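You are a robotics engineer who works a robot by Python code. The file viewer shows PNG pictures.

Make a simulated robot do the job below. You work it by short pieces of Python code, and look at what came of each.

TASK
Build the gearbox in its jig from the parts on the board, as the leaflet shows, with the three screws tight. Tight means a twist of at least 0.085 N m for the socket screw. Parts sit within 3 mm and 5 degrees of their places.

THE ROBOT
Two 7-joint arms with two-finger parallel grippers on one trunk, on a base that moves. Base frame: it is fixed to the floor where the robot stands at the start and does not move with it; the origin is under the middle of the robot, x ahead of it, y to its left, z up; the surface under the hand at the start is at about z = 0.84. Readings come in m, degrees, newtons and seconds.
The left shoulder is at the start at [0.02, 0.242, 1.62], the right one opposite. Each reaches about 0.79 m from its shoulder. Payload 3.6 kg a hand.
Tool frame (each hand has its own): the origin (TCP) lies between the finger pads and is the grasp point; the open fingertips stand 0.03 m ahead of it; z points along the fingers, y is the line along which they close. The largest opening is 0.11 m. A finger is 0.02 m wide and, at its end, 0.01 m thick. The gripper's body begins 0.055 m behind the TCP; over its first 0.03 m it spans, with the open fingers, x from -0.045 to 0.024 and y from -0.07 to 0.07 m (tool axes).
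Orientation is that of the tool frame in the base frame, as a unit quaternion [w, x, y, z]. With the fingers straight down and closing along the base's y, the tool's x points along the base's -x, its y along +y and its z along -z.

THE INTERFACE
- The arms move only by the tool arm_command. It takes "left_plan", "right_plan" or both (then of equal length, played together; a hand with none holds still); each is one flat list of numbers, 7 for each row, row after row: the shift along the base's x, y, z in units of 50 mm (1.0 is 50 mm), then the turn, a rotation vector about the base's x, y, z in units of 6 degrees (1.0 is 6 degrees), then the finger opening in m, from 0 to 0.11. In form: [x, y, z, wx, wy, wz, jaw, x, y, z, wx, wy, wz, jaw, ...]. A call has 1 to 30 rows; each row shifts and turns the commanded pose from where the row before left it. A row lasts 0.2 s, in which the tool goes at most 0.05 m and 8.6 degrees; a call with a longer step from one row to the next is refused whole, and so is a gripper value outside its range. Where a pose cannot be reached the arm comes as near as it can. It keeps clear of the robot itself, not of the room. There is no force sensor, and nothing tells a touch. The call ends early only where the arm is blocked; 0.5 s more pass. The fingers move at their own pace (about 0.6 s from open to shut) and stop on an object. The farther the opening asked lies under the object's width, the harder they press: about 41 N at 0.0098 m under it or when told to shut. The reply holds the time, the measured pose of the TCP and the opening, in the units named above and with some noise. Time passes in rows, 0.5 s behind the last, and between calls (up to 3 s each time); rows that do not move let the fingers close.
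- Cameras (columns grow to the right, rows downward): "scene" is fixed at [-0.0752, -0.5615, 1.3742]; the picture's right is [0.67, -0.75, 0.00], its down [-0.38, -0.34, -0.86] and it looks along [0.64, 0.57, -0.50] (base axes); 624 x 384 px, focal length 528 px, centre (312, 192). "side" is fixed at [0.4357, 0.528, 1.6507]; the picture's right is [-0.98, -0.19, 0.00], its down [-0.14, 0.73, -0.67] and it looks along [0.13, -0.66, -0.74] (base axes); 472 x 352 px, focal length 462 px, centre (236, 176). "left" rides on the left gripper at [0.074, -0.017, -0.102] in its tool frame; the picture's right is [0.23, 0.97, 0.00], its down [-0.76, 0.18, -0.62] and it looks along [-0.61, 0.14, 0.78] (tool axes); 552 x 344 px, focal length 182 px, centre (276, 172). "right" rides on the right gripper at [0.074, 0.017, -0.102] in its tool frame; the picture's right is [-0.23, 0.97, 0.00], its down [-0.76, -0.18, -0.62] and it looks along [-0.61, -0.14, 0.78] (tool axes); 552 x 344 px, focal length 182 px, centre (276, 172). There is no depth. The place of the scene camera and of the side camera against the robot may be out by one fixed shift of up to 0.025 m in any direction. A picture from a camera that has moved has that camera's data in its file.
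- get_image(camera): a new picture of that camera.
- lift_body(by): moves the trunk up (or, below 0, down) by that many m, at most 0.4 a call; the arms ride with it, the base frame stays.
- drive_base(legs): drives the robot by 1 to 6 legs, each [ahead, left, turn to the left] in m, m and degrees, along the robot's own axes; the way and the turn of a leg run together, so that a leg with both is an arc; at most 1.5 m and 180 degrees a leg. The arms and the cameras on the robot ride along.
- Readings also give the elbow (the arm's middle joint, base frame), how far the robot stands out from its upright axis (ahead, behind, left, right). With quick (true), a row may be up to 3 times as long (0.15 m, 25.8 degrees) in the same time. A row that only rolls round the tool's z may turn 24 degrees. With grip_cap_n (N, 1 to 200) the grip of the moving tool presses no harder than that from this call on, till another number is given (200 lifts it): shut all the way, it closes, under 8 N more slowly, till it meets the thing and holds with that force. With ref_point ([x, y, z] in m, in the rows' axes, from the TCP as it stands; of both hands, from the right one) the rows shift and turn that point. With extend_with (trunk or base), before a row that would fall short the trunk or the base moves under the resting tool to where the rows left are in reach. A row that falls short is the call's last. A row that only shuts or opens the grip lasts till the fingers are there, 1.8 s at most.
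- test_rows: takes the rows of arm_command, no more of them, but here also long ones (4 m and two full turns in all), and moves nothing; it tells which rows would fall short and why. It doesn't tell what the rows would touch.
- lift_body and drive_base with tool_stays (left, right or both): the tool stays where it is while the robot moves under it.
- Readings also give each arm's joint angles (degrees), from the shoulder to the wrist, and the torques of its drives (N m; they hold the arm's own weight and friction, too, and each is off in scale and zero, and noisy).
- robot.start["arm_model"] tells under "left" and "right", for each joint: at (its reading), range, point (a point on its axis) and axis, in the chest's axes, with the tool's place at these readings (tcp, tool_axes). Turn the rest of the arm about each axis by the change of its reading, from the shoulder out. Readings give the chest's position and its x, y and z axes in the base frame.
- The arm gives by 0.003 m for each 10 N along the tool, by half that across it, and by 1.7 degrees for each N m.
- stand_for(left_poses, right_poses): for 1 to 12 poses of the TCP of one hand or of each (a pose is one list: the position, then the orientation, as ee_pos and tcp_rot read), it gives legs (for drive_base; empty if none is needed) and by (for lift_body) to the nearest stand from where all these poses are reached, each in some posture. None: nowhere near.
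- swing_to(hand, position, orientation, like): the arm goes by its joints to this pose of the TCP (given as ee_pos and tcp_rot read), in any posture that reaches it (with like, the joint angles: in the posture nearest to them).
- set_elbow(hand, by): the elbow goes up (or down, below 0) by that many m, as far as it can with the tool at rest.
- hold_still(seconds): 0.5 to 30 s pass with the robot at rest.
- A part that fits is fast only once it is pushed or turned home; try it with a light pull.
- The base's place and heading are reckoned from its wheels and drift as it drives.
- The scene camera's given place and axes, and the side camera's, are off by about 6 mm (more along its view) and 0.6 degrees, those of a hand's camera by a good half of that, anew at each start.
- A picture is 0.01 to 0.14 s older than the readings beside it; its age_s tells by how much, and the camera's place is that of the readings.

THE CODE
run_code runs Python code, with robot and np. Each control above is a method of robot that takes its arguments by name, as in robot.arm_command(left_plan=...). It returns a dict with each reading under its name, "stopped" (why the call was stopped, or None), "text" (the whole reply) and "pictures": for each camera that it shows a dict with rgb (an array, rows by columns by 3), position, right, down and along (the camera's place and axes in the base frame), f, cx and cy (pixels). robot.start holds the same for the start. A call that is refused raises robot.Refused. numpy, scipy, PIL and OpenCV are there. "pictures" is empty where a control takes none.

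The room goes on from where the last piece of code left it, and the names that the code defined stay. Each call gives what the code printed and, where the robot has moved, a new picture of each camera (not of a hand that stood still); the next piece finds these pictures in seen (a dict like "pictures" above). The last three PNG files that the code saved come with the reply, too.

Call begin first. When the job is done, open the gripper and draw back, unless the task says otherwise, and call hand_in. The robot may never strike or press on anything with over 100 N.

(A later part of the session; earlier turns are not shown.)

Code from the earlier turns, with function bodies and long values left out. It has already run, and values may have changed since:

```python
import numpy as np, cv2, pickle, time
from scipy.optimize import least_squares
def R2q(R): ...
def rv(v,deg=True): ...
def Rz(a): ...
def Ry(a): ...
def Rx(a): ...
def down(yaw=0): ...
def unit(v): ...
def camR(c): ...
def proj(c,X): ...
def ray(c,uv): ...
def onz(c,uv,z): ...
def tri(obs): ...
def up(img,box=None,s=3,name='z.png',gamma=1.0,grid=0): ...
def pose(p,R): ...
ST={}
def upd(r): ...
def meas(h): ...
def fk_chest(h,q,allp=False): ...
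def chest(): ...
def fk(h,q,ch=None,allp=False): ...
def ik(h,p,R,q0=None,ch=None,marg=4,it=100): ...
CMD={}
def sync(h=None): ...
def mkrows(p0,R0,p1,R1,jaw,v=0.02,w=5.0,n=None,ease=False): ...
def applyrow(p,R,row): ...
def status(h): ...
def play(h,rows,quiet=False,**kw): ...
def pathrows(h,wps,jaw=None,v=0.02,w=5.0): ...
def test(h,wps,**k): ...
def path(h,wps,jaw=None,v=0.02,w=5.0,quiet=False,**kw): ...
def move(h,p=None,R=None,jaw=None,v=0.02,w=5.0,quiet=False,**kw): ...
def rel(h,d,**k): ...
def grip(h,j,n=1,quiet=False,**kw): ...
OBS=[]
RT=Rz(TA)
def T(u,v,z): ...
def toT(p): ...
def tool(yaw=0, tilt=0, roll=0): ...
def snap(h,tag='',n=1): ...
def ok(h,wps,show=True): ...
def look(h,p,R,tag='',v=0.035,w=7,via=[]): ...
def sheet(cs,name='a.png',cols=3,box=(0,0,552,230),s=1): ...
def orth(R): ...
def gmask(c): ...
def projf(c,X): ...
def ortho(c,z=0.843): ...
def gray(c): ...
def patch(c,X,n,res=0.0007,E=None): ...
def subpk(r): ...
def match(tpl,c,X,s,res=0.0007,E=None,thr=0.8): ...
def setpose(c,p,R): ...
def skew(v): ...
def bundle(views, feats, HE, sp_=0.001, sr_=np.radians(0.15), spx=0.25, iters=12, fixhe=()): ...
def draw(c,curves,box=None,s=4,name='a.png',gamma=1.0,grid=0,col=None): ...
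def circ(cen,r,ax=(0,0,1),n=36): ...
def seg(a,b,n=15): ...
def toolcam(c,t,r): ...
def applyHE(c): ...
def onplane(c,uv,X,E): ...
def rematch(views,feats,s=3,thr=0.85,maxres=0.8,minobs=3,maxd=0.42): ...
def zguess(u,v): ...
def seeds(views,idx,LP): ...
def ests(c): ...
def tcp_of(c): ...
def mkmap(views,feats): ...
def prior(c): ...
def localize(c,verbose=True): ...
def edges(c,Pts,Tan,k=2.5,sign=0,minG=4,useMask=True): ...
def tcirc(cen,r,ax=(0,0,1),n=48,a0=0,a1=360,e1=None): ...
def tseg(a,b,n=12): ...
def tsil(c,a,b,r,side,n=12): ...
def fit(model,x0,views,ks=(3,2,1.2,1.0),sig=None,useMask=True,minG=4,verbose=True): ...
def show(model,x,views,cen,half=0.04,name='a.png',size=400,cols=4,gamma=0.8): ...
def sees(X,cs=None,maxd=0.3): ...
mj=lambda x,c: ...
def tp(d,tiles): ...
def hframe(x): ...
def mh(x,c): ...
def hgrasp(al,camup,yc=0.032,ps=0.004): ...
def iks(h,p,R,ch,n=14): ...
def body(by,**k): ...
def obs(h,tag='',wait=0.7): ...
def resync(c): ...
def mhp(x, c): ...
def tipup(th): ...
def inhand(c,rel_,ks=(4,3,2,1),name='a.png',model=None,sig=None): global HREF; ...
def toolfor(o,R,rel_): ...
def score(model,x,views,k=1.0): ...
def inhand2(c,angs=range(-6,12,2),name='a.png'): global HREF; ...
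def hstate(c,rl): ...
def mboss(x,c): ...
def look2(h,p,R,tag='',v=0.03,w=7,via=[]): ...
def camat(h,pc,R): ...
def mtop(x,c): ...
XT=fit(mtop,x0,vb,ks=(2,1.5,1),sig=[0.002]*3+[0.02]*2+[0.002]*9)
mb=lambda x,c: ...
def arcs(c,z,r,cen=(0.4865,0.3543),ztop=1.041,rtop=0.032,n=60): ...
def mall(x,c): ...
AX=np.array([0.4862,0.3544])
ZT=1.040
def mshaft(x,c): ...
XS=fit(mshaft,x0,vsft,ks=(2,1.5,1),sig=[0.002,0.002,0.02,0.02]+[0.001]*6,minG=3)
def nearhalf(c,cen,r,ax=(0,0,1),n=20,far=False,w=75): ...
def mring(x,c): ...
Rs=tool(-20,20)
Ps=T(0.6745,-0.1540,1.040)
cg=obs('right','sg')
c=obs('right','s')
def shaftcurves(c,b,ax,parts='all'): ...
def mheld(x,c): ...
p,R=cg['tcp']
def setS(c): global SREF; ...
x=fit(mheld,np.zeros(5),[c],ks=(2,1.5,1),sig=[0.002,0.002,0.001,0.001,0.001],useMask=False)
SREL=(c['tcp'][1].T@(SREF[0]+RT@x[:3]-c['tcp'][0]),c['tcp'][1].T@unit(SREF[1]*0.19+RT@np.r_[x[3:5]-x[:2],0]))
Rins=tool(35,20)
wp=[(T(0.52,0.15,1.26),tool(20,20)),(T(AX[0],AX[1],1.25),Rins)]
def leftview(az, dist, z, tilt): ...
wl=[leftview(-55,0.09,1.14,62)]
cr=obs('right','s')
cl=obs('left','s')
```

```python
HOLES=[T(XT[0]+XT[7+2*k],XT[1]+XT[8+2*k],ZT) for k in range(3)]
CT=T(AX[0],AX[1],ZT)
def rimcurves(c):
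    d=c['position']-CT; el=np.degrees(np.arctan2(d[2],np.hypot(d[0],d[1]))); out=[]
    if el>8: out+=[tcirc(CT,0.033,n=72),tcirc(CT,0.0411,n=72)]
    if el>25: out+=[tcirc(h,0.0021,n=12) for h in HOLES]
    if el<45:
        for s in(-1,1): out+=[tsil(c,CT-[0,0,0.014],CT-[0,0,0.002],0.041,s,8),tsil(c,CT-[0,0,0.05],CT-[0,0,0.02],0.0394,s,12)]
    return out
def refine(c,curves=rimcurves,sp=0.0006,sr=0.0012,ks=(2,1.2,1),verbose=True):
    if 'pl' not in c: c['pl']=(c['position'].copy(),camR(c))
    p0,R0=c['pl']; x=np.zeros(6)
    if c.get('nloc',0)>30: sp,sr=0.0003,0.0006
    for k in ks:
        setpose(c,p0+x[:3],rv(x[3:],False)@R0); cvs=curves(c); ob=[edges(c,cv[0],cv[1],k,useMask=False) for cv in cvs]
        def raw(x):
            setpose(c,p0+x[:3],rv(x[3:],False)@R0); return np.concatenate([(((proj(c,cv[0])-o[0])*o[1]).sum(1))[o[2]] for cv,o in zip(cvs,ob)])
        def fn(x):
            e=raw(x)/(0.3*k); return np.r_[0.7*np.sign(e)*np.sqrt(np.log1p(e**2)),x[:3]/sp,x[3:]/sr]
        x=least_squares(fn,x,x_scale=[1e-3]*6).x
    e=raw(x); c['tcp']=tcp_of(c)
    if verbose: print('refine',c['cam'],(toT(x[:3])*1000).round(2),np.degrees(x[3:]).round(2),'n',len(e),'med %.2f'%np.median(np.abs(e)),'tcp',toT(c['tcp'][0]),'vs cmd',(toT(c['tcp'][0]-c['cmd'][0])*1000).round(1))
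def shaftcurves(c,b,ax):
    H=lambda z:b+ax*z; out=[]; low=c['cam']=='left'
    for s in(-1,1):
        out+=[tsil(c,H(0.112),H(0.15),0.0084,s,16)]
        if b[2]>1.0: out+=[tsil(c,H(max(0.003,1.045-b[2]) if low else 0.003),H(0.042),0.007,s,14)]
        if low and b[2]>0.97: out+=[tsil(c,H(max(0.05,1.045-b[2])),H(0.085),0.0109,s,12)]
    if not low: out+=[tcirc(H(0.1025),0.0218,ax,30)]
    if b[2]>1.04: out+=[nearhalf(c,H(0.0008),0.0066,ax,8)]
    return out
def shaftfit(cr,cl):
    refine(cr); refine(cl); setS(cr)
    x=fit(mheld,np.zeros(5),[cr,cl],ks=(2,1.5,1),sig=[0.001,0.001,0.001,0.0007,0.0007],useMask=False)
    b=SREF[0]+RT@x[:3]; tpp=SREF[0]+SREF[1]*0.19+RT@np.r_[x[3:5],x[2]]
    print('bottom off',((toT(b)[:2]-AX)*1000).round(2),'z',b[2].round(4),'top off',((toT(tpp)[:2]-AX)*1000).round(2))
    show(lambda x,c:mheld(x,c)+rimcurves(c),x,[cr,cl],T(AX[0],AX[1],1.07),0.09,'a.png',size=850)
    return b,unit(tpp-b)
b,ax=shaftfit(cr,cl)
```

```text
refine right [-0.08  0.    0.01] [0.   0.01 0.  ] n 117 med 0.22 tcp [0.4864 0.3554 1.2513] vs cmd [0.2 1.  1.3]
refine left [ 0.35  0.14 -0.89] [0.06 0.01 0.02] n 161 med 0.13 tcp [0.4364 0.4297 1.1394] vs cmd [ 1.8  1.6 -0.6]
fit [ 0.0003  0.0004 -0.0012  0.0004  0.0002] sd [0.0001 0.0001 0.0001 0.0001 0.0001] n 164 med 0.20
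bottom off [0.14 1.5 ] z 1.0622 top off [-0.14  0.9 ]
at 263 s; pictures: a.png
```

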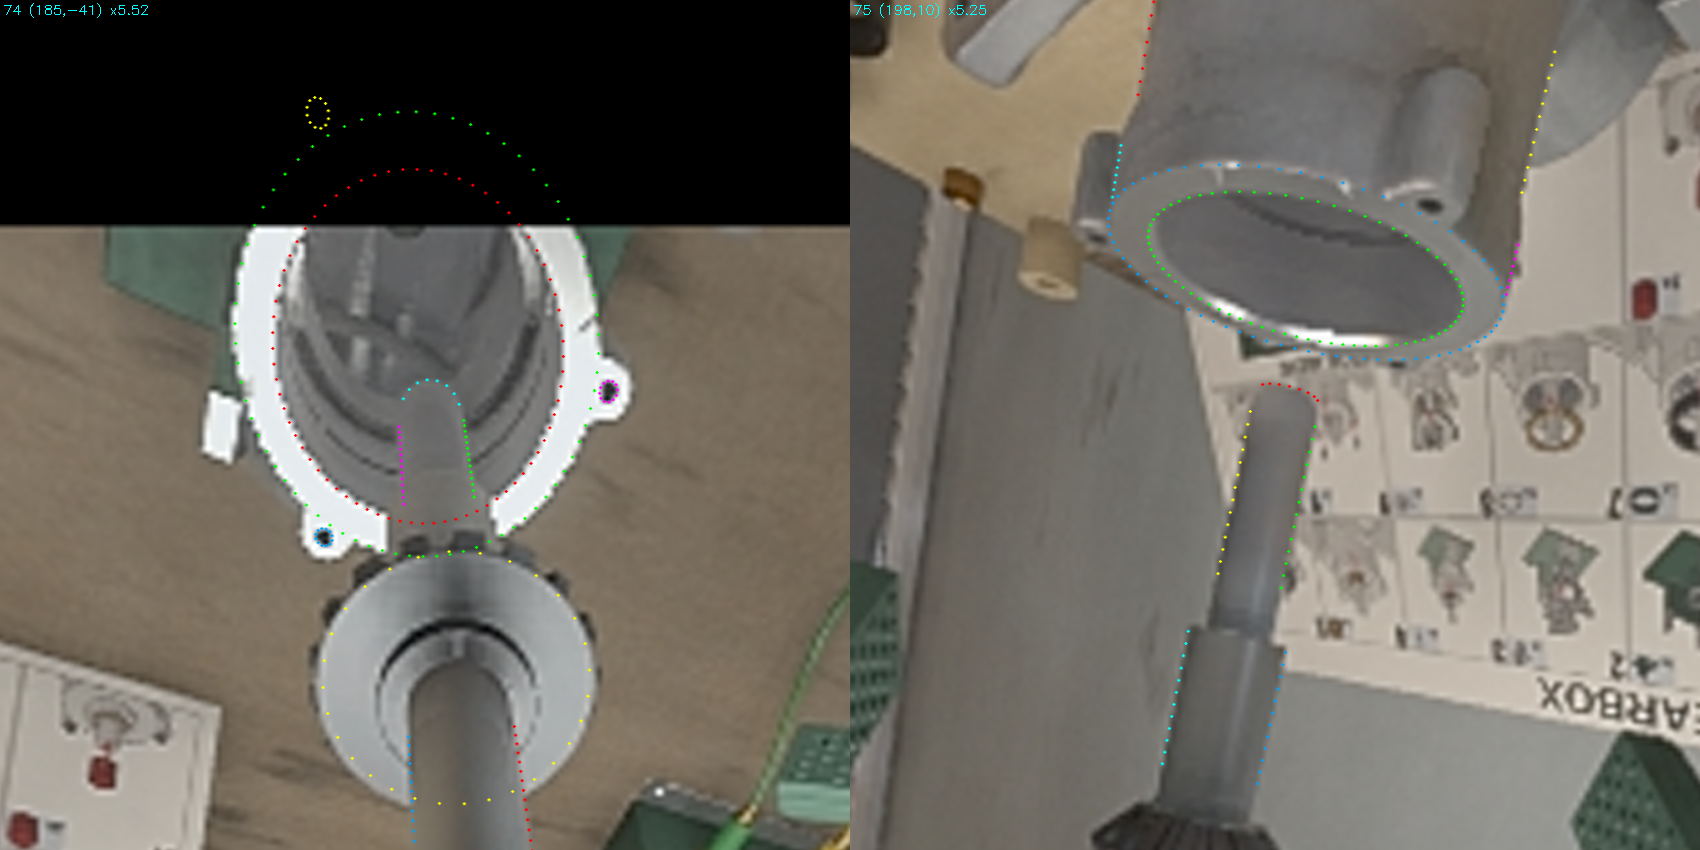

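```python
p,R=cr['tcp']; SREL=(R.T@(b-p),R.T@ax)
resync(cl); move('left',*leftview(-55,0.13,1.13,62),v=0.02)
resync(cr)
def shaft_to(z,ax_corr=True,v=0.01,off=(0,0)):
    p,R=CMD['right']; a=R@SREL[1]; dR=rv(np.cross(a,[0,0,1]),False) if ax_corr else np.eye(3); R2=dR@R
    move('right',T(AX[0]+off[0],AX[1]+off[1],z)-R2@SREL[0],R2,v=v)
shaft_to(0.938)
cr=obs('right','s'); cl=obs('left','s'); b,ax=shaftfit(cr,cl)
```

```text
left t 264.1 p [0.5438 0.295  1.1303] err mm [-0.1  1.7  0.3] deg [ 0.1  -0.1   0.33] w 0.1097 q [38.6, 32.0, -59.5, 93.7, 97.8, -42.5, -34.4]
right t 267.1 p [0.5772 0.1661 1.1252] err mm [-0.9 -1.6 -1.9] deg [-0.15  0.17  0.05] w 0.0168 q [50.2, 26.5, -62.6, 96.8, 73.3, -102.4, 74.9]
loc right n 147 med 0.08 d [ 0.4 -0.  -0.4] [0.01 0.04 0.11] tcpT [0.4866 0.3533 1.1258] vs cmd(T) mm [ 0.1 -1.1 -1.2] deg [-0.2   0.14  0.11]
loc left n 0 med 0.00 d [0. 0. 0.] [0. 0. 0.] tcpT [0.4116 0.4612 1.1306] vs cmd(T) mm [0.  0.3 0.6] deg [ 0.   -0.    0.08]
refine right [-0.27 -0.    0.12] [0.   0.01 0.01] n 161 med 0.15 tcp [0.4863 0.3533 1.1259] vs cmd [-0.2 -1.1 -1.1]
refine left [-0.11 -0.17  0.02] [-0.    0.01 -0.01] n 131 med 0.20 tcp [0.4115 0.461  1.1306] vs cmd [-0.1  0.1  0.6]
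fit [ 0.0003 -0.0001 -0.0008  0.0003  0.    ] sd [0.0006 0.0004 0.0003 0.0003 0.0002] n 77 med 0.12
bottom off [-0.42 -1.86] z 0.9361 top off [ 0.09 -1.11]
at 268 s; pictures: scene, right, left, side, a.png
```

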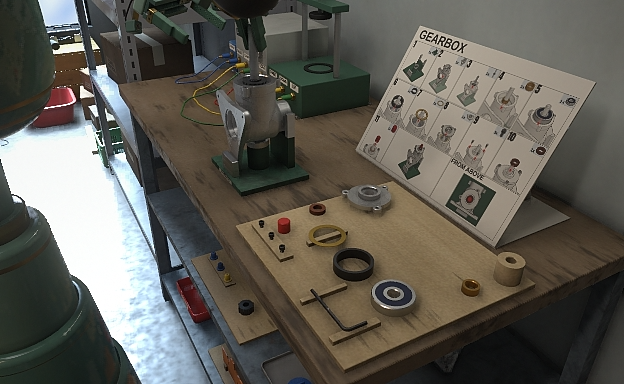

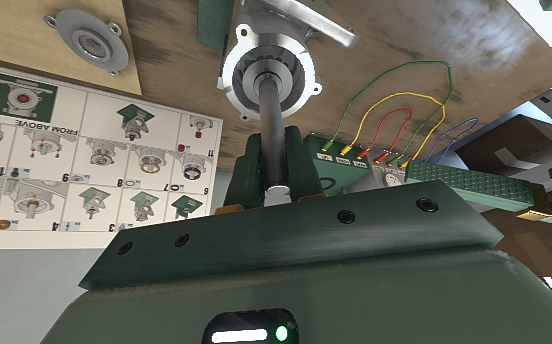

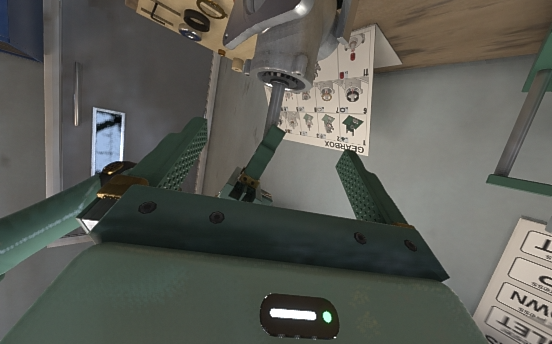

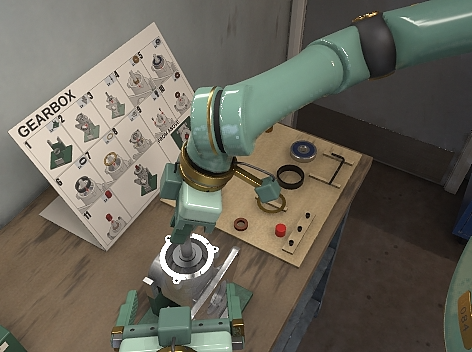

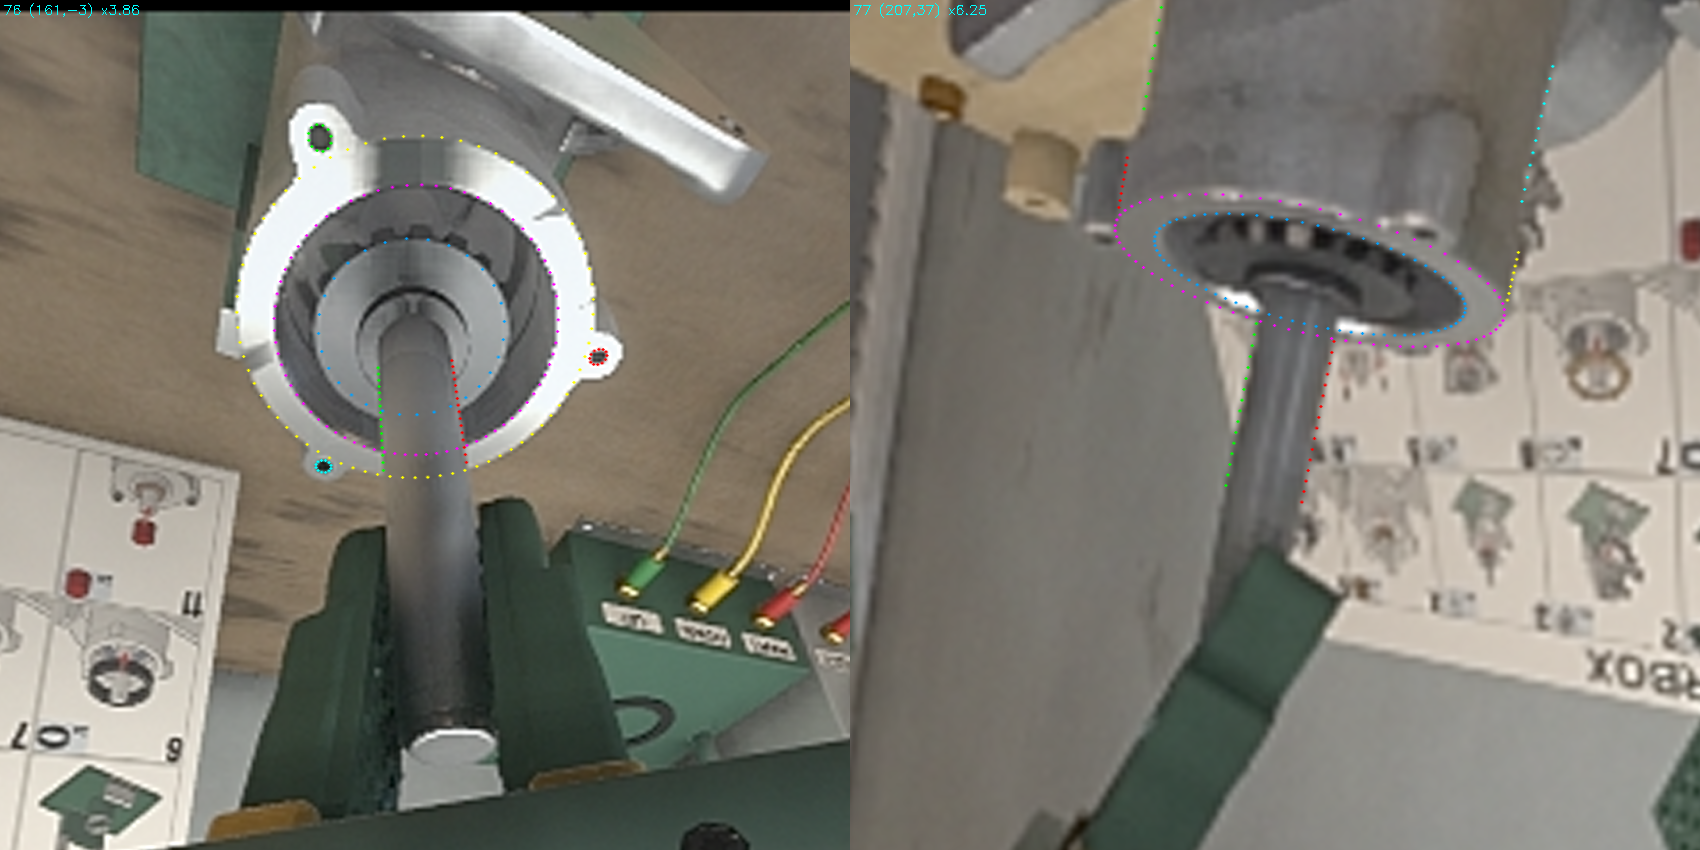

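```python
for it in range(3):
    e=AX-toT(b)[:2]
    if np.linalg.norm(e)<0.0005: break
    rel('right',T(e[0]*0.8,e[1]*0.8,0),v=0.001,quiet=True)
    cr=obs('right','s'); cl=obs('left','s',0.5); b,ax=shaftfit(cr,cl)
```

```text
loc right n 144 med 0.07 d [ 0.4 -0.1  0. ] [-0.06 -0.02  0.03] tcpT [0.4873 0.3549 1.1268] vs cmd(T) mm [ 0.4 -1.1 -0.2] deg [-0.14  0.1   0.15]
loc left n 0 med 0.00 d [0. 0. 0.] [0. 0. 0.] tcpT [0.4116 0.4612 1.1305] vs cmd(T) mm [0.  0.3 0.5] deg [ 0.   -0.    0.08]
refine right [-0.13  0.27  0.07] [ 0.01 -0.    0.01] n 158 med 0.11 tcp [0.4871 0.3552 1.1269] vs cmd [ 0.2 -0.8 -0.1]
refine left [-0.14 -0.1   0.01] [-0.01 -0.   -0.01] n 129 med 0.19 tcp [0.4115 0.4611 1.1306] vs cmd [-0.1  0.2  0.6]
fit [-0.0003 -0.0005 -0.0006  0.0005  0.0002] sd [0.0006 0.0004 0.0003 0.0003 0.0002] n 77 med 0.15
bottom off [-0.02 -0.17] z 0.9373 top off [1.07 0.91]
at 270 s; pictures: scene, side, a.png
```

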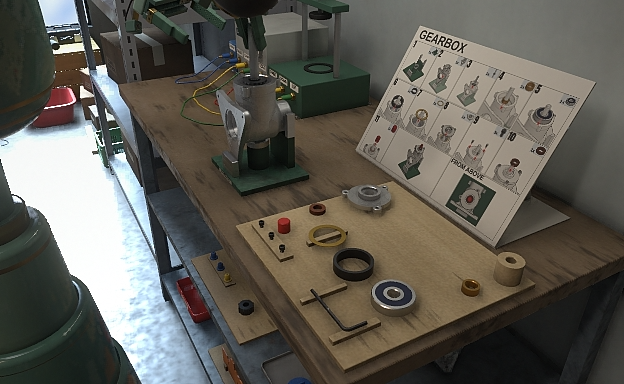

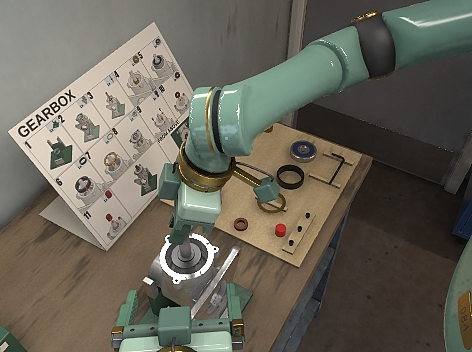

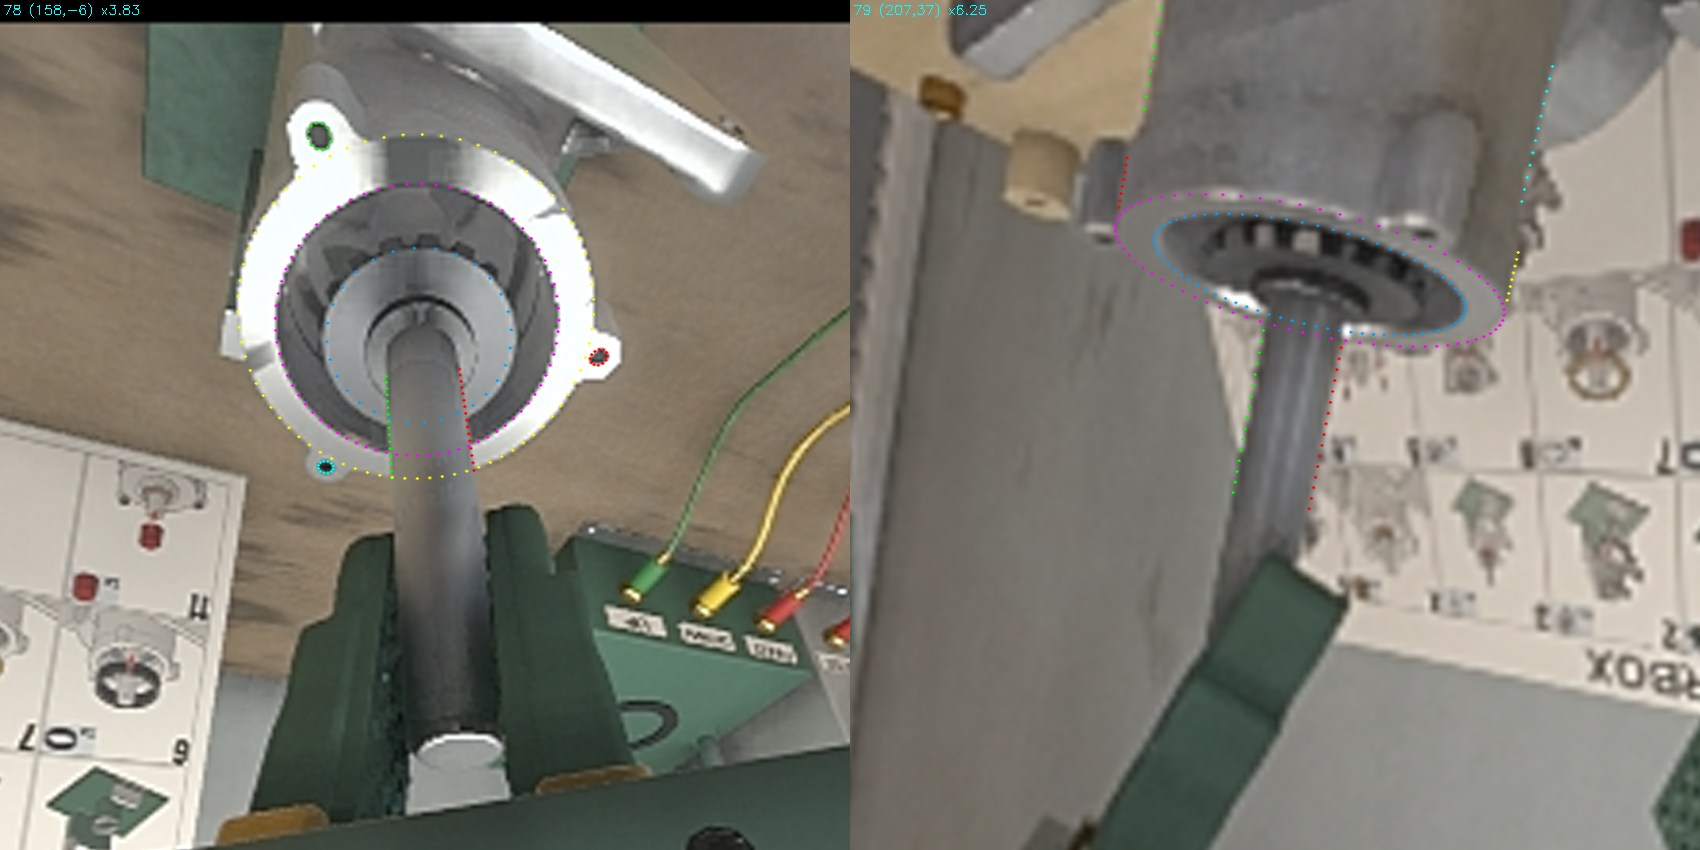

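```python
def zest(h):
    p,R=meas(h); pf,_=fk(h,ST[h+'_joint angles']); return p
def descend(h,total,step=0.003,lag=0.003,v=0.001,d=(0,0,-1),verbose=True):
    d=np.array(d,float); e0=(zest(h)-CMD[h][0]); n=int(round(total/step))
    for i in range(n):
        rel(h,d*step,v=v,quiet=True); e=zest(h)-CMD[h][0]
        if verbose: print('z %.4f'%zest(h)[2],'err',(toT(e)*1000).round(1),ST[h+'_joint torques'],ST[h+'_grip_width'])
        if -(e-e0)@d>lag: print('contact'); return True
    return False
descend('right',0.021,0.003)
cr=obs('right','s'); cl=obs('left','s',0.5); b,ax=shaftfit(cr,cl)
```

```text
z 1.1237 err [-0.9 -0.4 -0.4] [15.71, 0.0, 7.8, 5.06, -0.51, 0.16, 0.01] 0.0168
z 1.1203 err [ 0.7 -1.6 -0.8] [15.89, 0.24, 7.54, 4.93, -0.46, 0.18, -0.05] 0.0168
z 1.1167 err [ 0.7 -1.  -1.4] [15.84, -0.3, 7.8, 4.87, -0.43, 0.14, -0.03] 0.0168
z 1.1133 err [ 0.5 -1.7 -1.8] [15.93, -0.25, 7.39, 5.41, -0.49, 0.05, 0.02] 0.0168
z 1.1100 err [ 0.9 -1.9 -2.1] [16.3, -0.27, 7.54, 4.92, -0.36, 0.08, 0.0] 0.0168
z 1.1074 err [-0.4 -0.8 -1.7] [16.23, -0.04, 7.41, 4.43, -0.37, 0.07, 0.05] 0.0168
z 1.1056 err [ 0.3 -1.6 -0.5] [15.61, 0.63, 7.7, 4.62, -0.55, -0.09, -0.05] 0.0168
loc right n 163 med 0.08 d [ 0.4 -0.1 -0. ] [0.01 0.01 0.07] tcpT [0.4875 0.3544 1.1058] vs cmd(T) mm [ 0.6 -1.5 -0.2] deg [0.03 0.23 0.09]
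loc left n 0 med 0.00 d [0. 0. 0.] [0. 0. 0.] tcpT [0.4117 0.4613 1.1306] vs cmd(T) mm [0.  0.4 0.6] deg [ 0.   -0.01  0.08]
refine right [-0.38 -0.08  0.09] [0.   0.01 0.01] n 157 med 0.13 tcp [0.4871 0.3543 1.1059] vs cmd [ 0.2 -1.6 -0.2]
refine left [-0.08 -0.2   0.04] [-0.    0.01 -0.01] n 137 med 0.16 tcp [0.4116 0.4611 1.1306] vs cmd [-0.1  0.2  0.6]
fit [ 0.0002 -0.     -0.0008  0.0003 -0.    ] sd [0.0006 0.0004 0.0003 0.0003 0.0002] n 78 med 0.17
bottom off [-0.01 -0.06] z 0.9161 top off [ 0.81 -0.14]
at 278 s; pictures: scene, right, side, a.png
```

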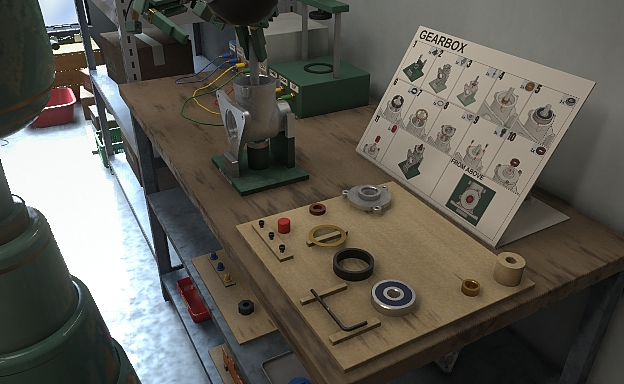

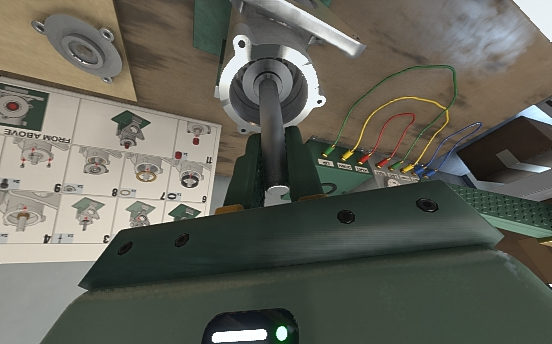

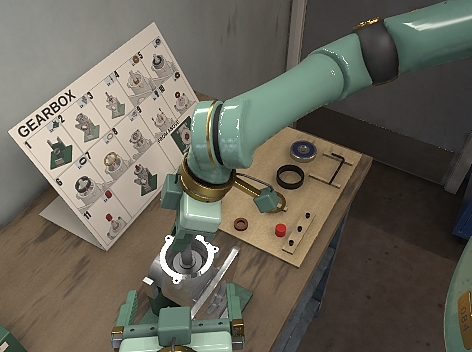

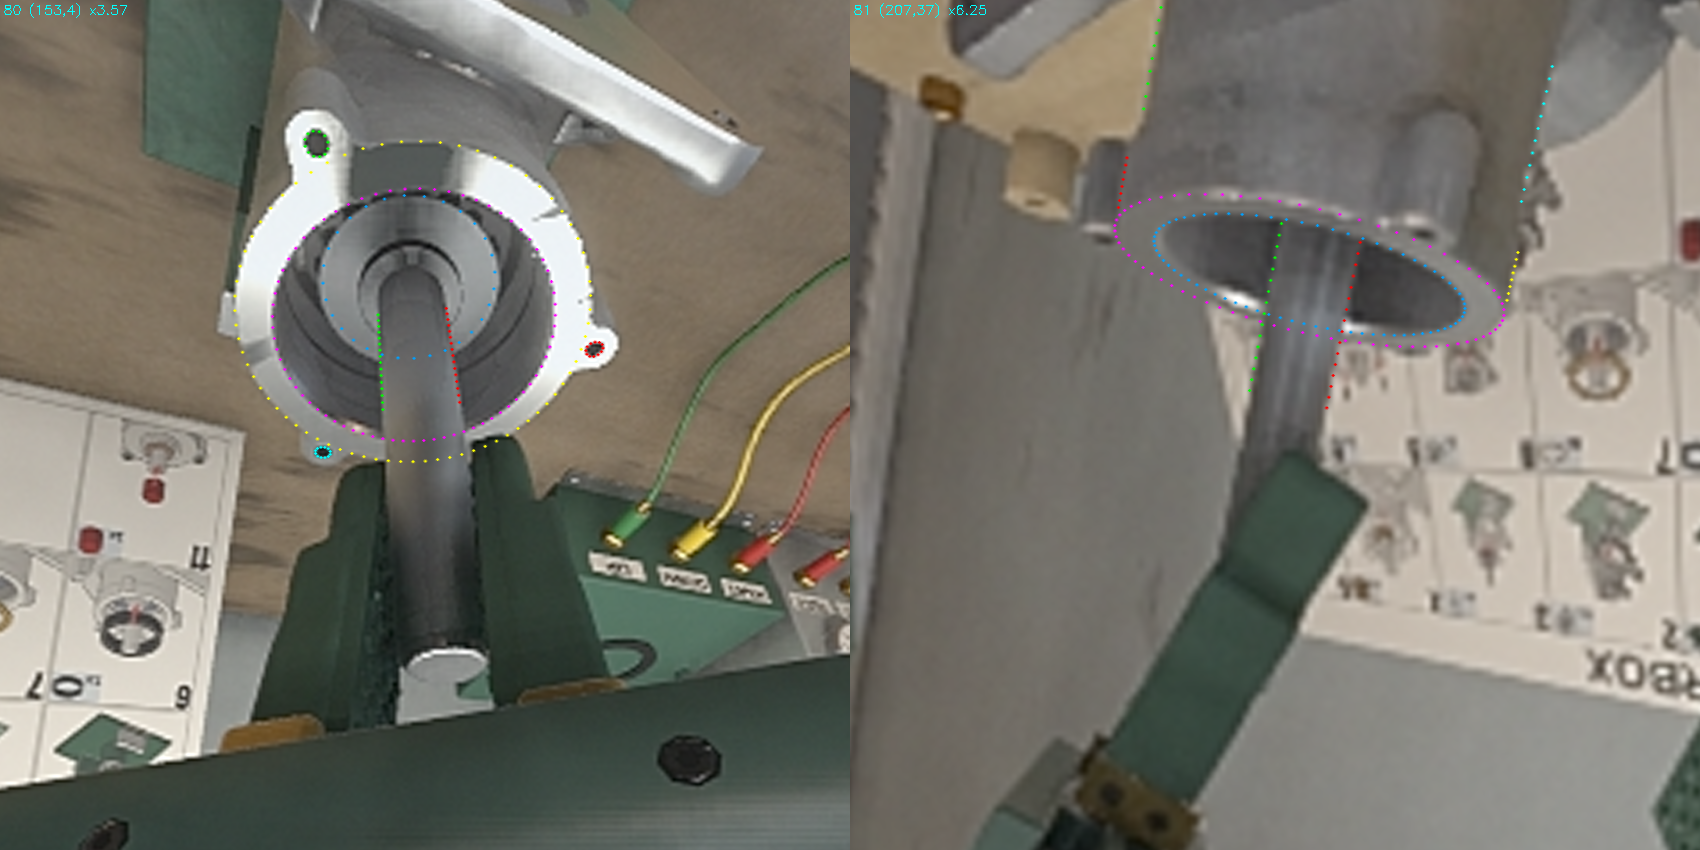

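```python
descend('right',0.042,0.003,lag=0.0035,v=0.0015)
cr=obs('right','s'); cl=obs('left','s',0.5); b,ax=shaftfit(cr,cl)
```

```text
z 1.1039 err [-0.4 -1.9  0.8] [15.7, 0.35, 7.37, 5.17, -0.71, -0.12, 0.0] 0.0168
z 1.0993 err [ 0.8 -0.8 -0.8] [15.7, 0.89, 7.53, 4.82, -0.68, -0.14, -0.06] 0.0168
z 1.0960 err [ 0.9 -2.4 -1.1] [15.67, 0.42, 7.16, 4.46, -0.84, -0.32, -0.04] 0.0168
z 1.0927 err [ 0.  -1.7 -1.4] [15.42, 0.71, 7.31, 4.76, -0.38, -0.05, -0.06] 0.0168
z 1.0901 err [-2.5 -1.9 -1. ] [15.54, 0.02, 7.38, 4.82, -0.51, -0.1, -0.02] 0.0168
z 1.0859 err [-0.2 -1.  -2.2] [15.0, 0.84, 7.09, 4.74, -0.58, -0.15, -0.1] 0.0168
z 1.0839 err [-0.1 -1.2 -1.2] [15.21, 1.28, 7.28, 4.95, -0.66, -0.15, -0.05] 0.0168
z 1.0815 err [-0.8 -1.1 -0.6] [15.09, 1.04, 7.18, 4.75, -0.69, -0.11, -0.15] 0.0168
z 1.0779 err [-2.  -2.1 -1.2] [15.37, 0.44, 7.13, 5.05, -0.36, -0.17, -0.03] 0.0168
z 1.0750 err [-1.6 -0.7 -1.1] [15.44, 0.51, 7.05, 5.36, -0.53, 0.11, -0.02] 0.0168
z 1.0729 err [-2.7 -0.5 -0.2] [15.26, 0.65, 7.43, 5.24, -0.47, -0.04, 0.0] 0.0168
z 1.0699 err [-0.9 -1.2 -0.2] [14.51, 0.72, 6.64, 4.74, -0.61, 0.07, -0.05] 0.0168
z 1.0699 err [-0.8 -1.4  2.8] [11.91, 0.68, 5.2, 2.92, -0.23, -0.16, -0.13] 0.0168
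z 1.0699 err [-0.8 -1.3  5.8] [9.0, 1.82, 3.72, 2.22, -0.11, -0.08, -0.04] 0.0168
contact
loc right n 195 med 0.09 d [ 0.1 -0.5 -0. ] [0.   0.02 0.04] tcpT [0.4864 0.3547 1.0696] vs cmd(T) mm [-0.5 -1.3  5.6] deg [-0.08 -0.07  0.06]
loc left n 0 med 0.00 d [0. 0. 0.] [0. 0. 0.] tcpT [0.4095 0.4608 1.1301] vs cmd(T) mm [-2.1 -0.1  0.1] deg [ 0.04 -0.09  0.11]
refine right [-0.32 -0.02 -0.18] [ 0.  0. -0.] n 153 med 0.19 tcp [0.4861 0.3546 1.0694] vs cmd [-0.8 -1.3  5.4]
refine left [ 0.78 -0.16  0.72] [-0.04 -0.03  0.03] n 133 med 0.18 tcp [0.4104 0.4607 1.1309] vs cmd [-1.3 -0.2  0.9]
fit [0.001  0.0003 0.0012 0.001  0.0004] sd [0.0007 0.0005 0.0004 0.0003 0.0002] n 60 med 0.28
bottom off [0.73 0.2 ] z 0.8816 top off [0.46 0.65]
at 289 s; pictures: scene, right, side, a.png
```

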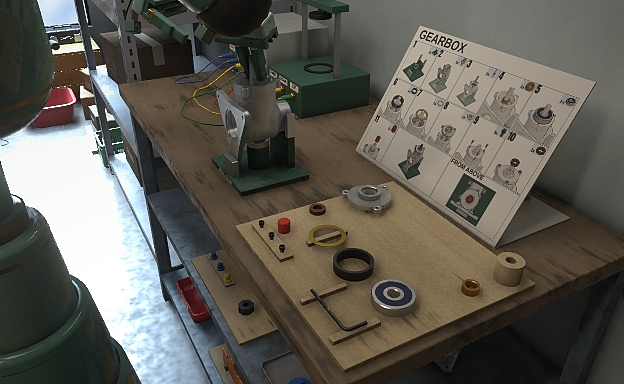

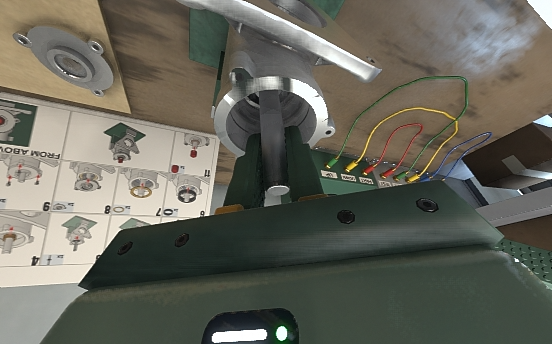

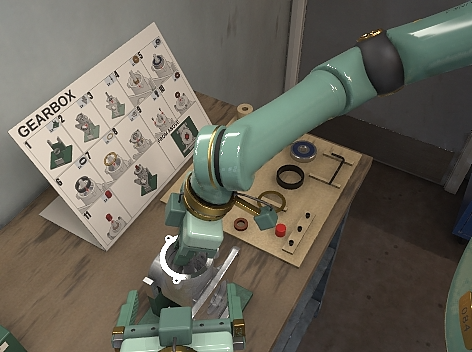

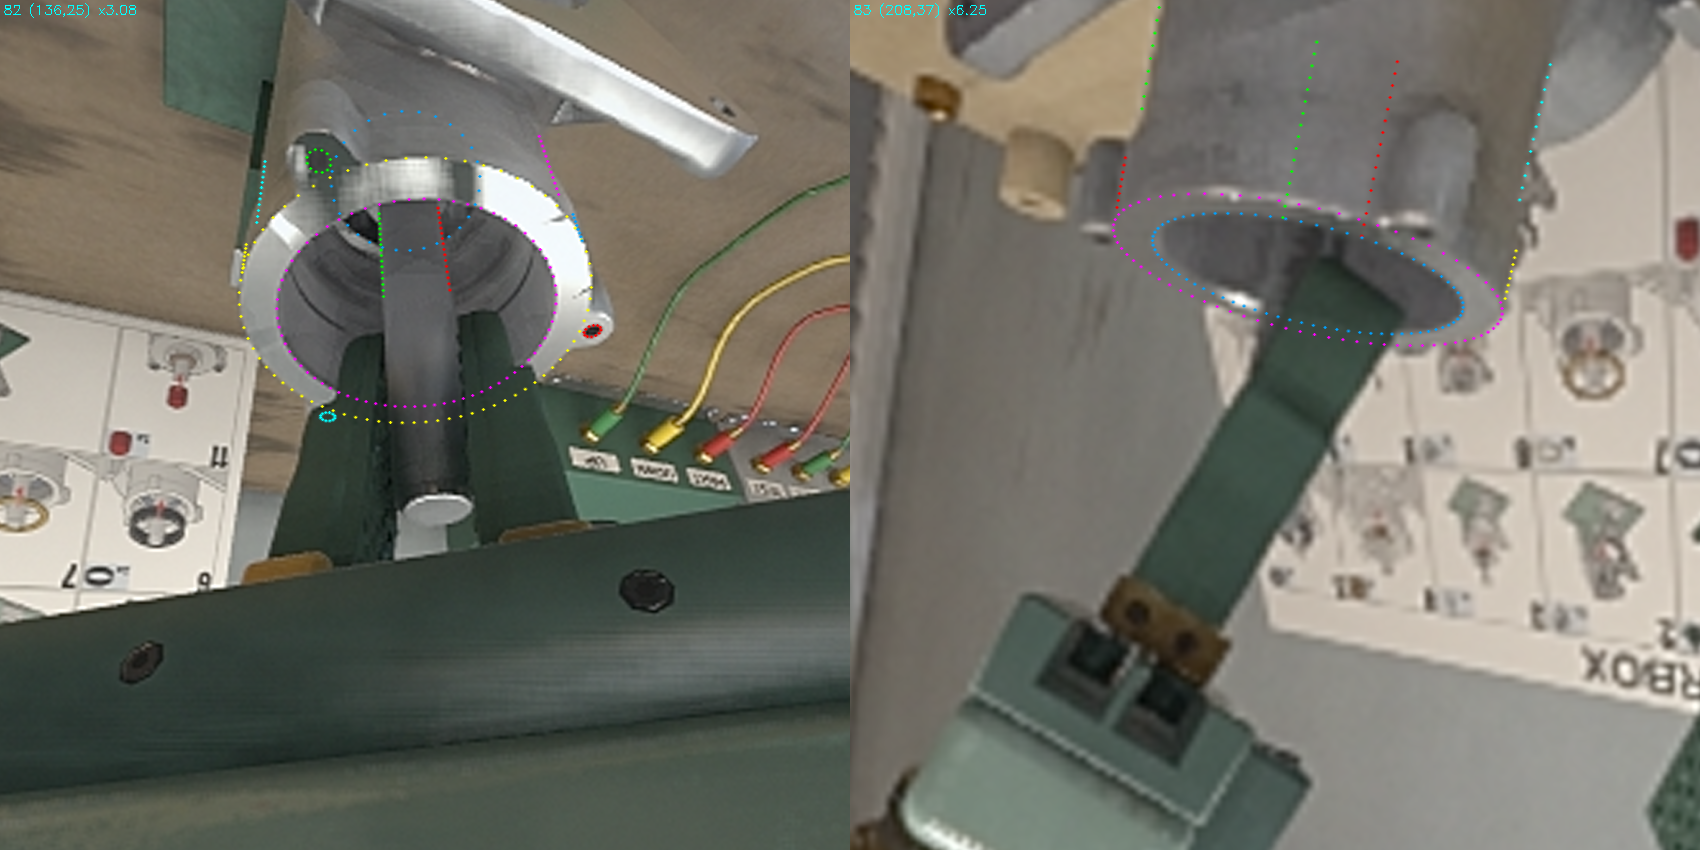

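```python
rel('right',[0,0,0.0052],v=0.002); grip('right',0.028)
rel('right',[0,0,0.06],v=0.01); grip('right',0.07)
cr=obs('right','s'); cl=obs('left','s',0.5); refine(cr); refine(cl)
def mst(x,c):
    tp_=T(x[0],x[1],x[2]); bt=T(AX[0],AX[1],0.92); ax=unit(tp_-bt); out=[]
    for s in(-1,1): out+=[tsil(c,tp_-ax*0.04,tp_-ax*0.003,0.0085,s,16)]
    if c['cam']=='right': out+=[tcirc(tp_,0.0074,ax,20)]
    else: out+=[nearhalf(c,tp_,0.0074,ax,8,far=True)]
    return out
XST=fit(mst,[AX[0],AX[1],1.0895],[cr,cl],ks=(2,1.5,1),sig=[0.001]*3,useMask=False)
show(lambda x,c:mst(x,c)+rimcurves(c),XST,[cr,cl],T(AX[0],AX[1],1.06),0.06,'a.png',size=850)
```

```text
right t 289.8 p [0.578  0.168  1.0699] err mm [-1.  -1.   0.6] deg [-0.12 -0.07  0.06] w 0.0168 q [45.7, 24.7, -64.2, 90.3, 64.6, -92.7, 68.9]
right t 290.4 p [0.5785 0.1671 1.0685] err mm [-0.5 -1.9 -0.8] deg [-0.14  0.04  0.06] w 0.0277 q [45.7, 24.6, -64.2, 90.0, 64.6, -92.6, 68.8]
right t 292.0 p [0.5784 0.1691 1.1281] err mm [-0.6  0.1 -1.2] deg [-0.27  0.02  0.15] w 0.0277 q [50.3, 26.1, -62.2, 96.6, 73.4, -103.0, 74.9]
right t 292.6 p [0.5781 0.1689 1.128 ] err mm [-0.9 -0.1 -1.3] deg [-0.28  0.13  0.15] w 0.0703 q [50.3, 26.1, -62.2, 96.7, 73.5, -103.1, 75.0]
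loc right n 145 med 0.08 d [ 0.4 -0.8 -0.1] [-0.04 -0.02 -0.01] tcpT [0.4868 0.3551 1.1283] vs cmd(T) mm [-0.1 -0.9 -1. ] deg [-0.21  0.01  0.12]
loc left n 0 med 0.00 d [0. 0. 0.] [0. 0. 0.] tcpT [0.4107 0.4607 1.1299] vs cmd(T) mm [-0.9 -0.2 -0.1] deg [-0.05 -0.02  0.06]
refine right [-0.24  0.06  0.2 ] [0.   0.   0.01] n 161 med 0.11 tcp [0.4865 0.3551 1.1285] vs cmd [-0.3 -0.8 -0.8]
refine left [ 0.64 -0.03  0.57] [-0.02 -0.02  0.03] n 135 med 0.18 tcp [0.4114 0.4607 1.1305] vs cmd [-0.2 -0.2  0.5]
fit [0.4861 0.3544 1.0883] sd [0.0001 0.0001 0.0001] n 82 med 0.15
at 294 s; pictures: scene, right, side, a.png
```

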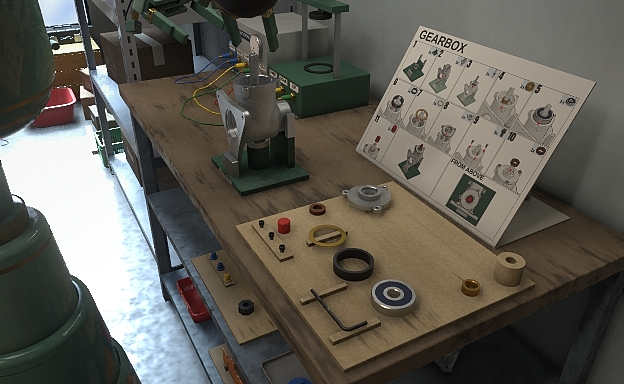

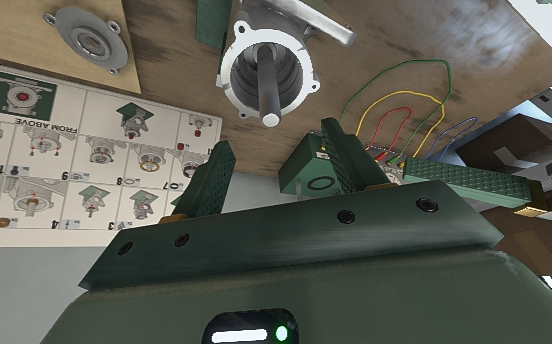

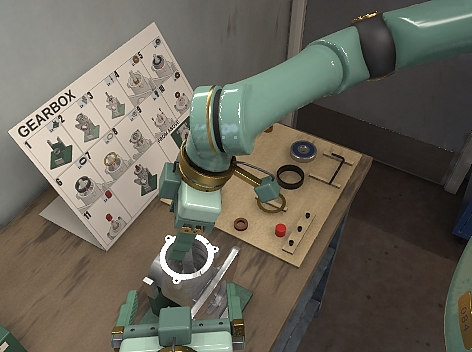

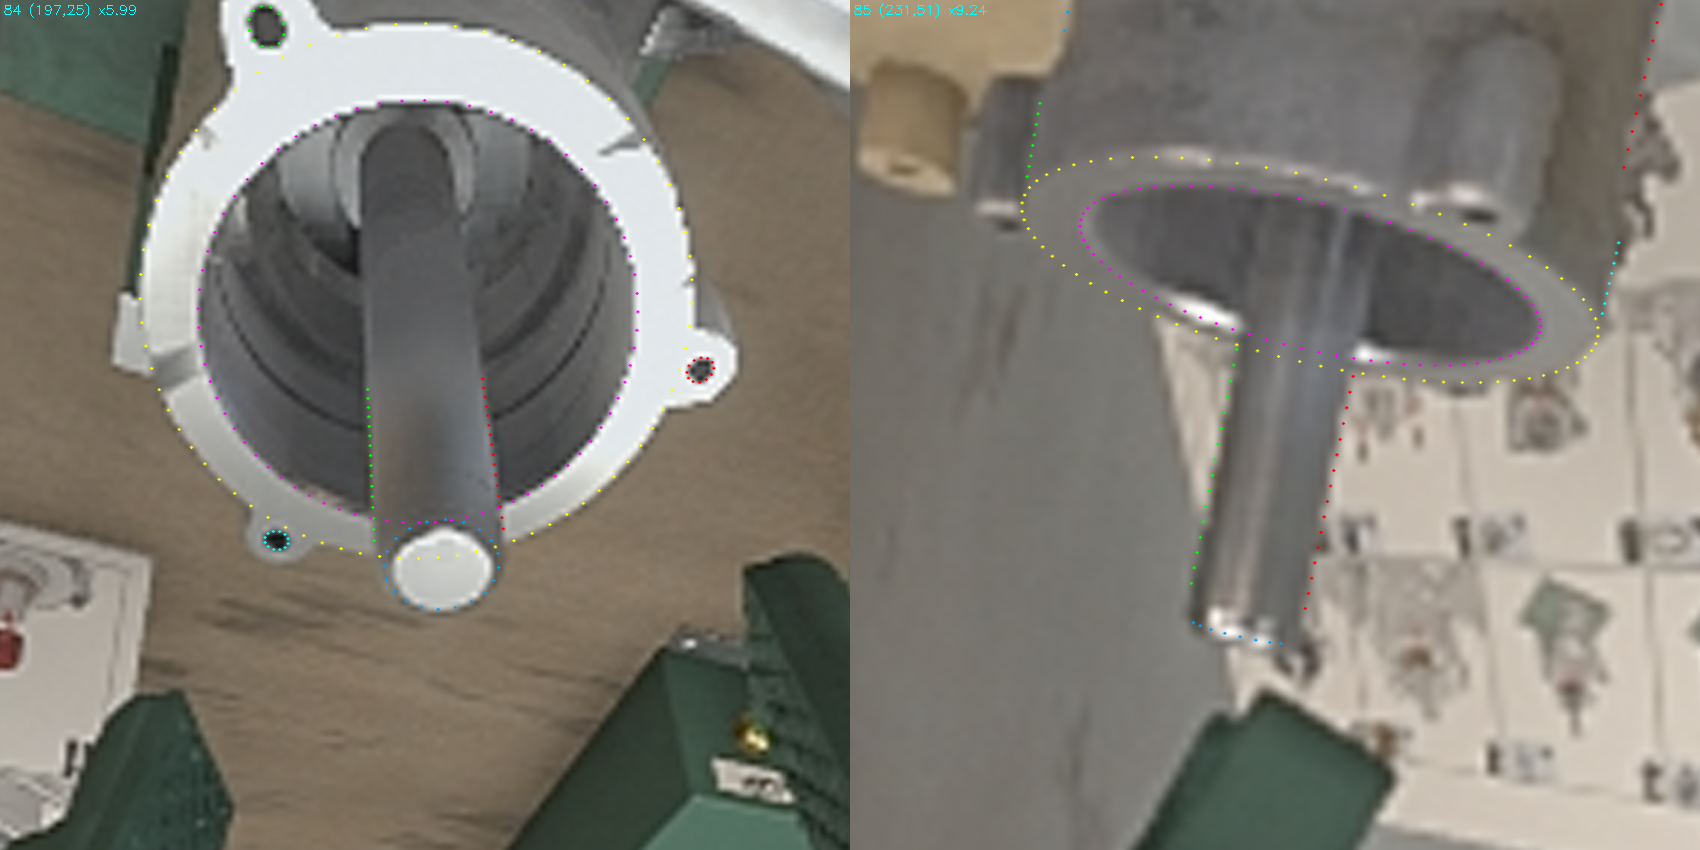

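```python
lib8 = r'''
TIP=0.026
def hitbox(o,P,lo,hi):
    d=P-o; d=np.where(np.abs(d)<1e-9,1e-9,d); t1=(np.array(lo)-o)/d; t2=(np.array(hi)-o)/d
    tn=np.minimum(t1,t2).max(1); tf=np.maximum(t1,t2).min(1); return (tn<tf)&(tn<0.995)&(tf>0)
def vis(c,P,hands=None,m=0.0007):
    ok_=np.ones(len(P),bool)
    for (p,R,w) in (hands if hands is not None else c.get('hands',[(c['tcp'][0],c['tcp'][1],c['st'][c['cam']+'_grip_width'])])):
        o=R.T@(c['position']-p); Q=(P-p)@R
        for s in(-1,1):
            for(z0,z1,t) in((0.004,TIP+m,0.0105),(-0.06,0.008,0.017)):
                ys=sorted([s*(w/2+0.0002),s*(w/2+t+m)]); ok_&=~hitbox(o,Q,[-0.01-m,ys[0],z0],[0.01+m,ys[1],z1])
        ok_&=~hitbox(o,Q,[-0.045,-0.07,-0.095],[0.0255,0.07,-0.055])
    return ok_
def hitcyl(c,P,cen,r,z0,z1):
    o=c['position']; d=P-o; oc=(o-cen)[:2]; a=(d[:,:2]**2).sum(1); b=d[:,:2]@oc; cc=oc@oc-r*r; D=b*b-a*cc; s=np.sqrt(np.maximum(D,0))
    t1=(-b-s)/a; t2=(-b+s)/a; ta=(z0-o[2])/d[:,2]; tb=(z1-o[2])/d[:,2]
    tn=np.maximum(t1,np.minimum(ta,tb)); tf=np.minimum(t2,np.maximum(ta,tb)); return (D>0)&(tn<tf)&(tn<0.99)
def viscurves(c,cvs,extra=None):
    out=[]
    for cv in cvs:
        k=vis(c,cv[0])
        if extra: k&=extra(c,cv[0])
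        if k.sum(): out.append((cv[0][k],cv[1][k])+tuple(cv[2:]))
    return out
def fitv(model,x0,views,ks=(2,1.5,1),sig=None,extra=None,minG=4,verbose=True):
    x=np.array(x0,float); x0=x.copy(); sig=np.array(sig,float)
    for k in ks:
        ob=[]
        for c in views:
            oo=[]
            for cv in model(x,c):
                uv,nr,g=edges(c,cv[0],cv[1],k,cv[2] if len(cv)>2 else 0,minG,False); g&=vis(c,cv[0])
                if extra: g&=extra(c,cv[0])
                oo.append((uv,nr,g))
            ob.append(oo)
        def raw(x): return np.concatenate([(((proj(c,cv[0])-o[0])*o[1]).sum(1))[o[2]] for c,oo in zip(views,ob) for cv,o in zip(model(x,c),oo)])
        def fn(x):
            e=raw(x)/(0.25*max(k,1)); return np.r_[np.sign(e)*np.sqrt(np.log1p(e**2)),(x-x0)/sig]
        so=least_squares(fn,x,x_scale=sig); x=so.x
    e=raw(x); sd=np.sqrt(np.diag(np.linalg.pinv(so.jac.T@so.jac)))
    if verbose: print('fit',x.round(5),'sd',(sd*1000).round(2),'n',len(e),'med %.2f'%np.median(np.abs(e)))
    return x
def showv(model,x,views,cen,half,extra=None,**k): return show(lambda x,c:viscurves(c,model(x,c),extra),x,views,cen,half,**k)
def pair(tag=''):
    cr=obs('right',tag); cl=snap('left',tag); localize(cl,False)
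    refine(cr,rimv); refine(cl,rimv)
    hs=[(cr['tcp'][0],cr['tcp'][1],ST['right_grip_width']),(cl['tcp'][0],cl['tcp'][1],ST['left_grip_width'])]
    cr['hands']=cl['hands']=hs; return cr,cl
SHAFT_TOP=1.089
def noshaft(c,P): return ~hitcyl(c,P,CT,0.009,0.98,SHAFT_TOP)
def rimv(c): return viscurves(c,rimcurves(c),lambda c,P:noshaft(c,P)&HIDE(c,P))
HIDE=lambda c,P:np.ones(len(P),bool)
'''
open('lib8.py','w').write(lib8); exec(lib8)
resync(cr); resync(cl)
path('right',[(T(0.47,0.28,1.17),tool(25,10)),(T(0.50,0.05,1.13),tool(0,5))],v=0.035,w=7)
r=body(-0.17,tool_stays='left')
wp=[(T(0.59,-0.14,0.96),tool(0,0)),(T(0.6046,-0.1488,0.915),tool(0,0))]
print(ok('right',wp+[(T(0.6046,-0.1488,0.879),tool(0,0))]))
```

```text
right t 296.4 p [ 0.4847 -0.1234  1.1298] err mm [-2.5 -0.2 -0.2] deg [-0.27  0.04 -0.28] w 0.0703 q [38.7, 68.6, -51.1, 106.3, 96.4, -97.9, 83.1]
None chest [0.1172, 0.2738, 1.2837] [-0.396, 0.367]
left t 299.6 p [0.543  0.2939 1.1298] err mm [-0.7  0.7 -0.7] deg [-0.   -0.14  0.17] w 0.1097 q [58.7, 39.1, -57.7, 115.0, 94.8, -54.4, 0.8]
right t 299.6 p [ 0.4867 -0.1246  0.9605] err mm [-0.5 -1.4  0.5] deg [-0.31 -0.18 -0.17] w 0.0703 q [40.8, 72.5, -52.2, 111.1, 95.7, -94.8, 84.2]
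True
at 300 s; pictures: scene, right, side
```

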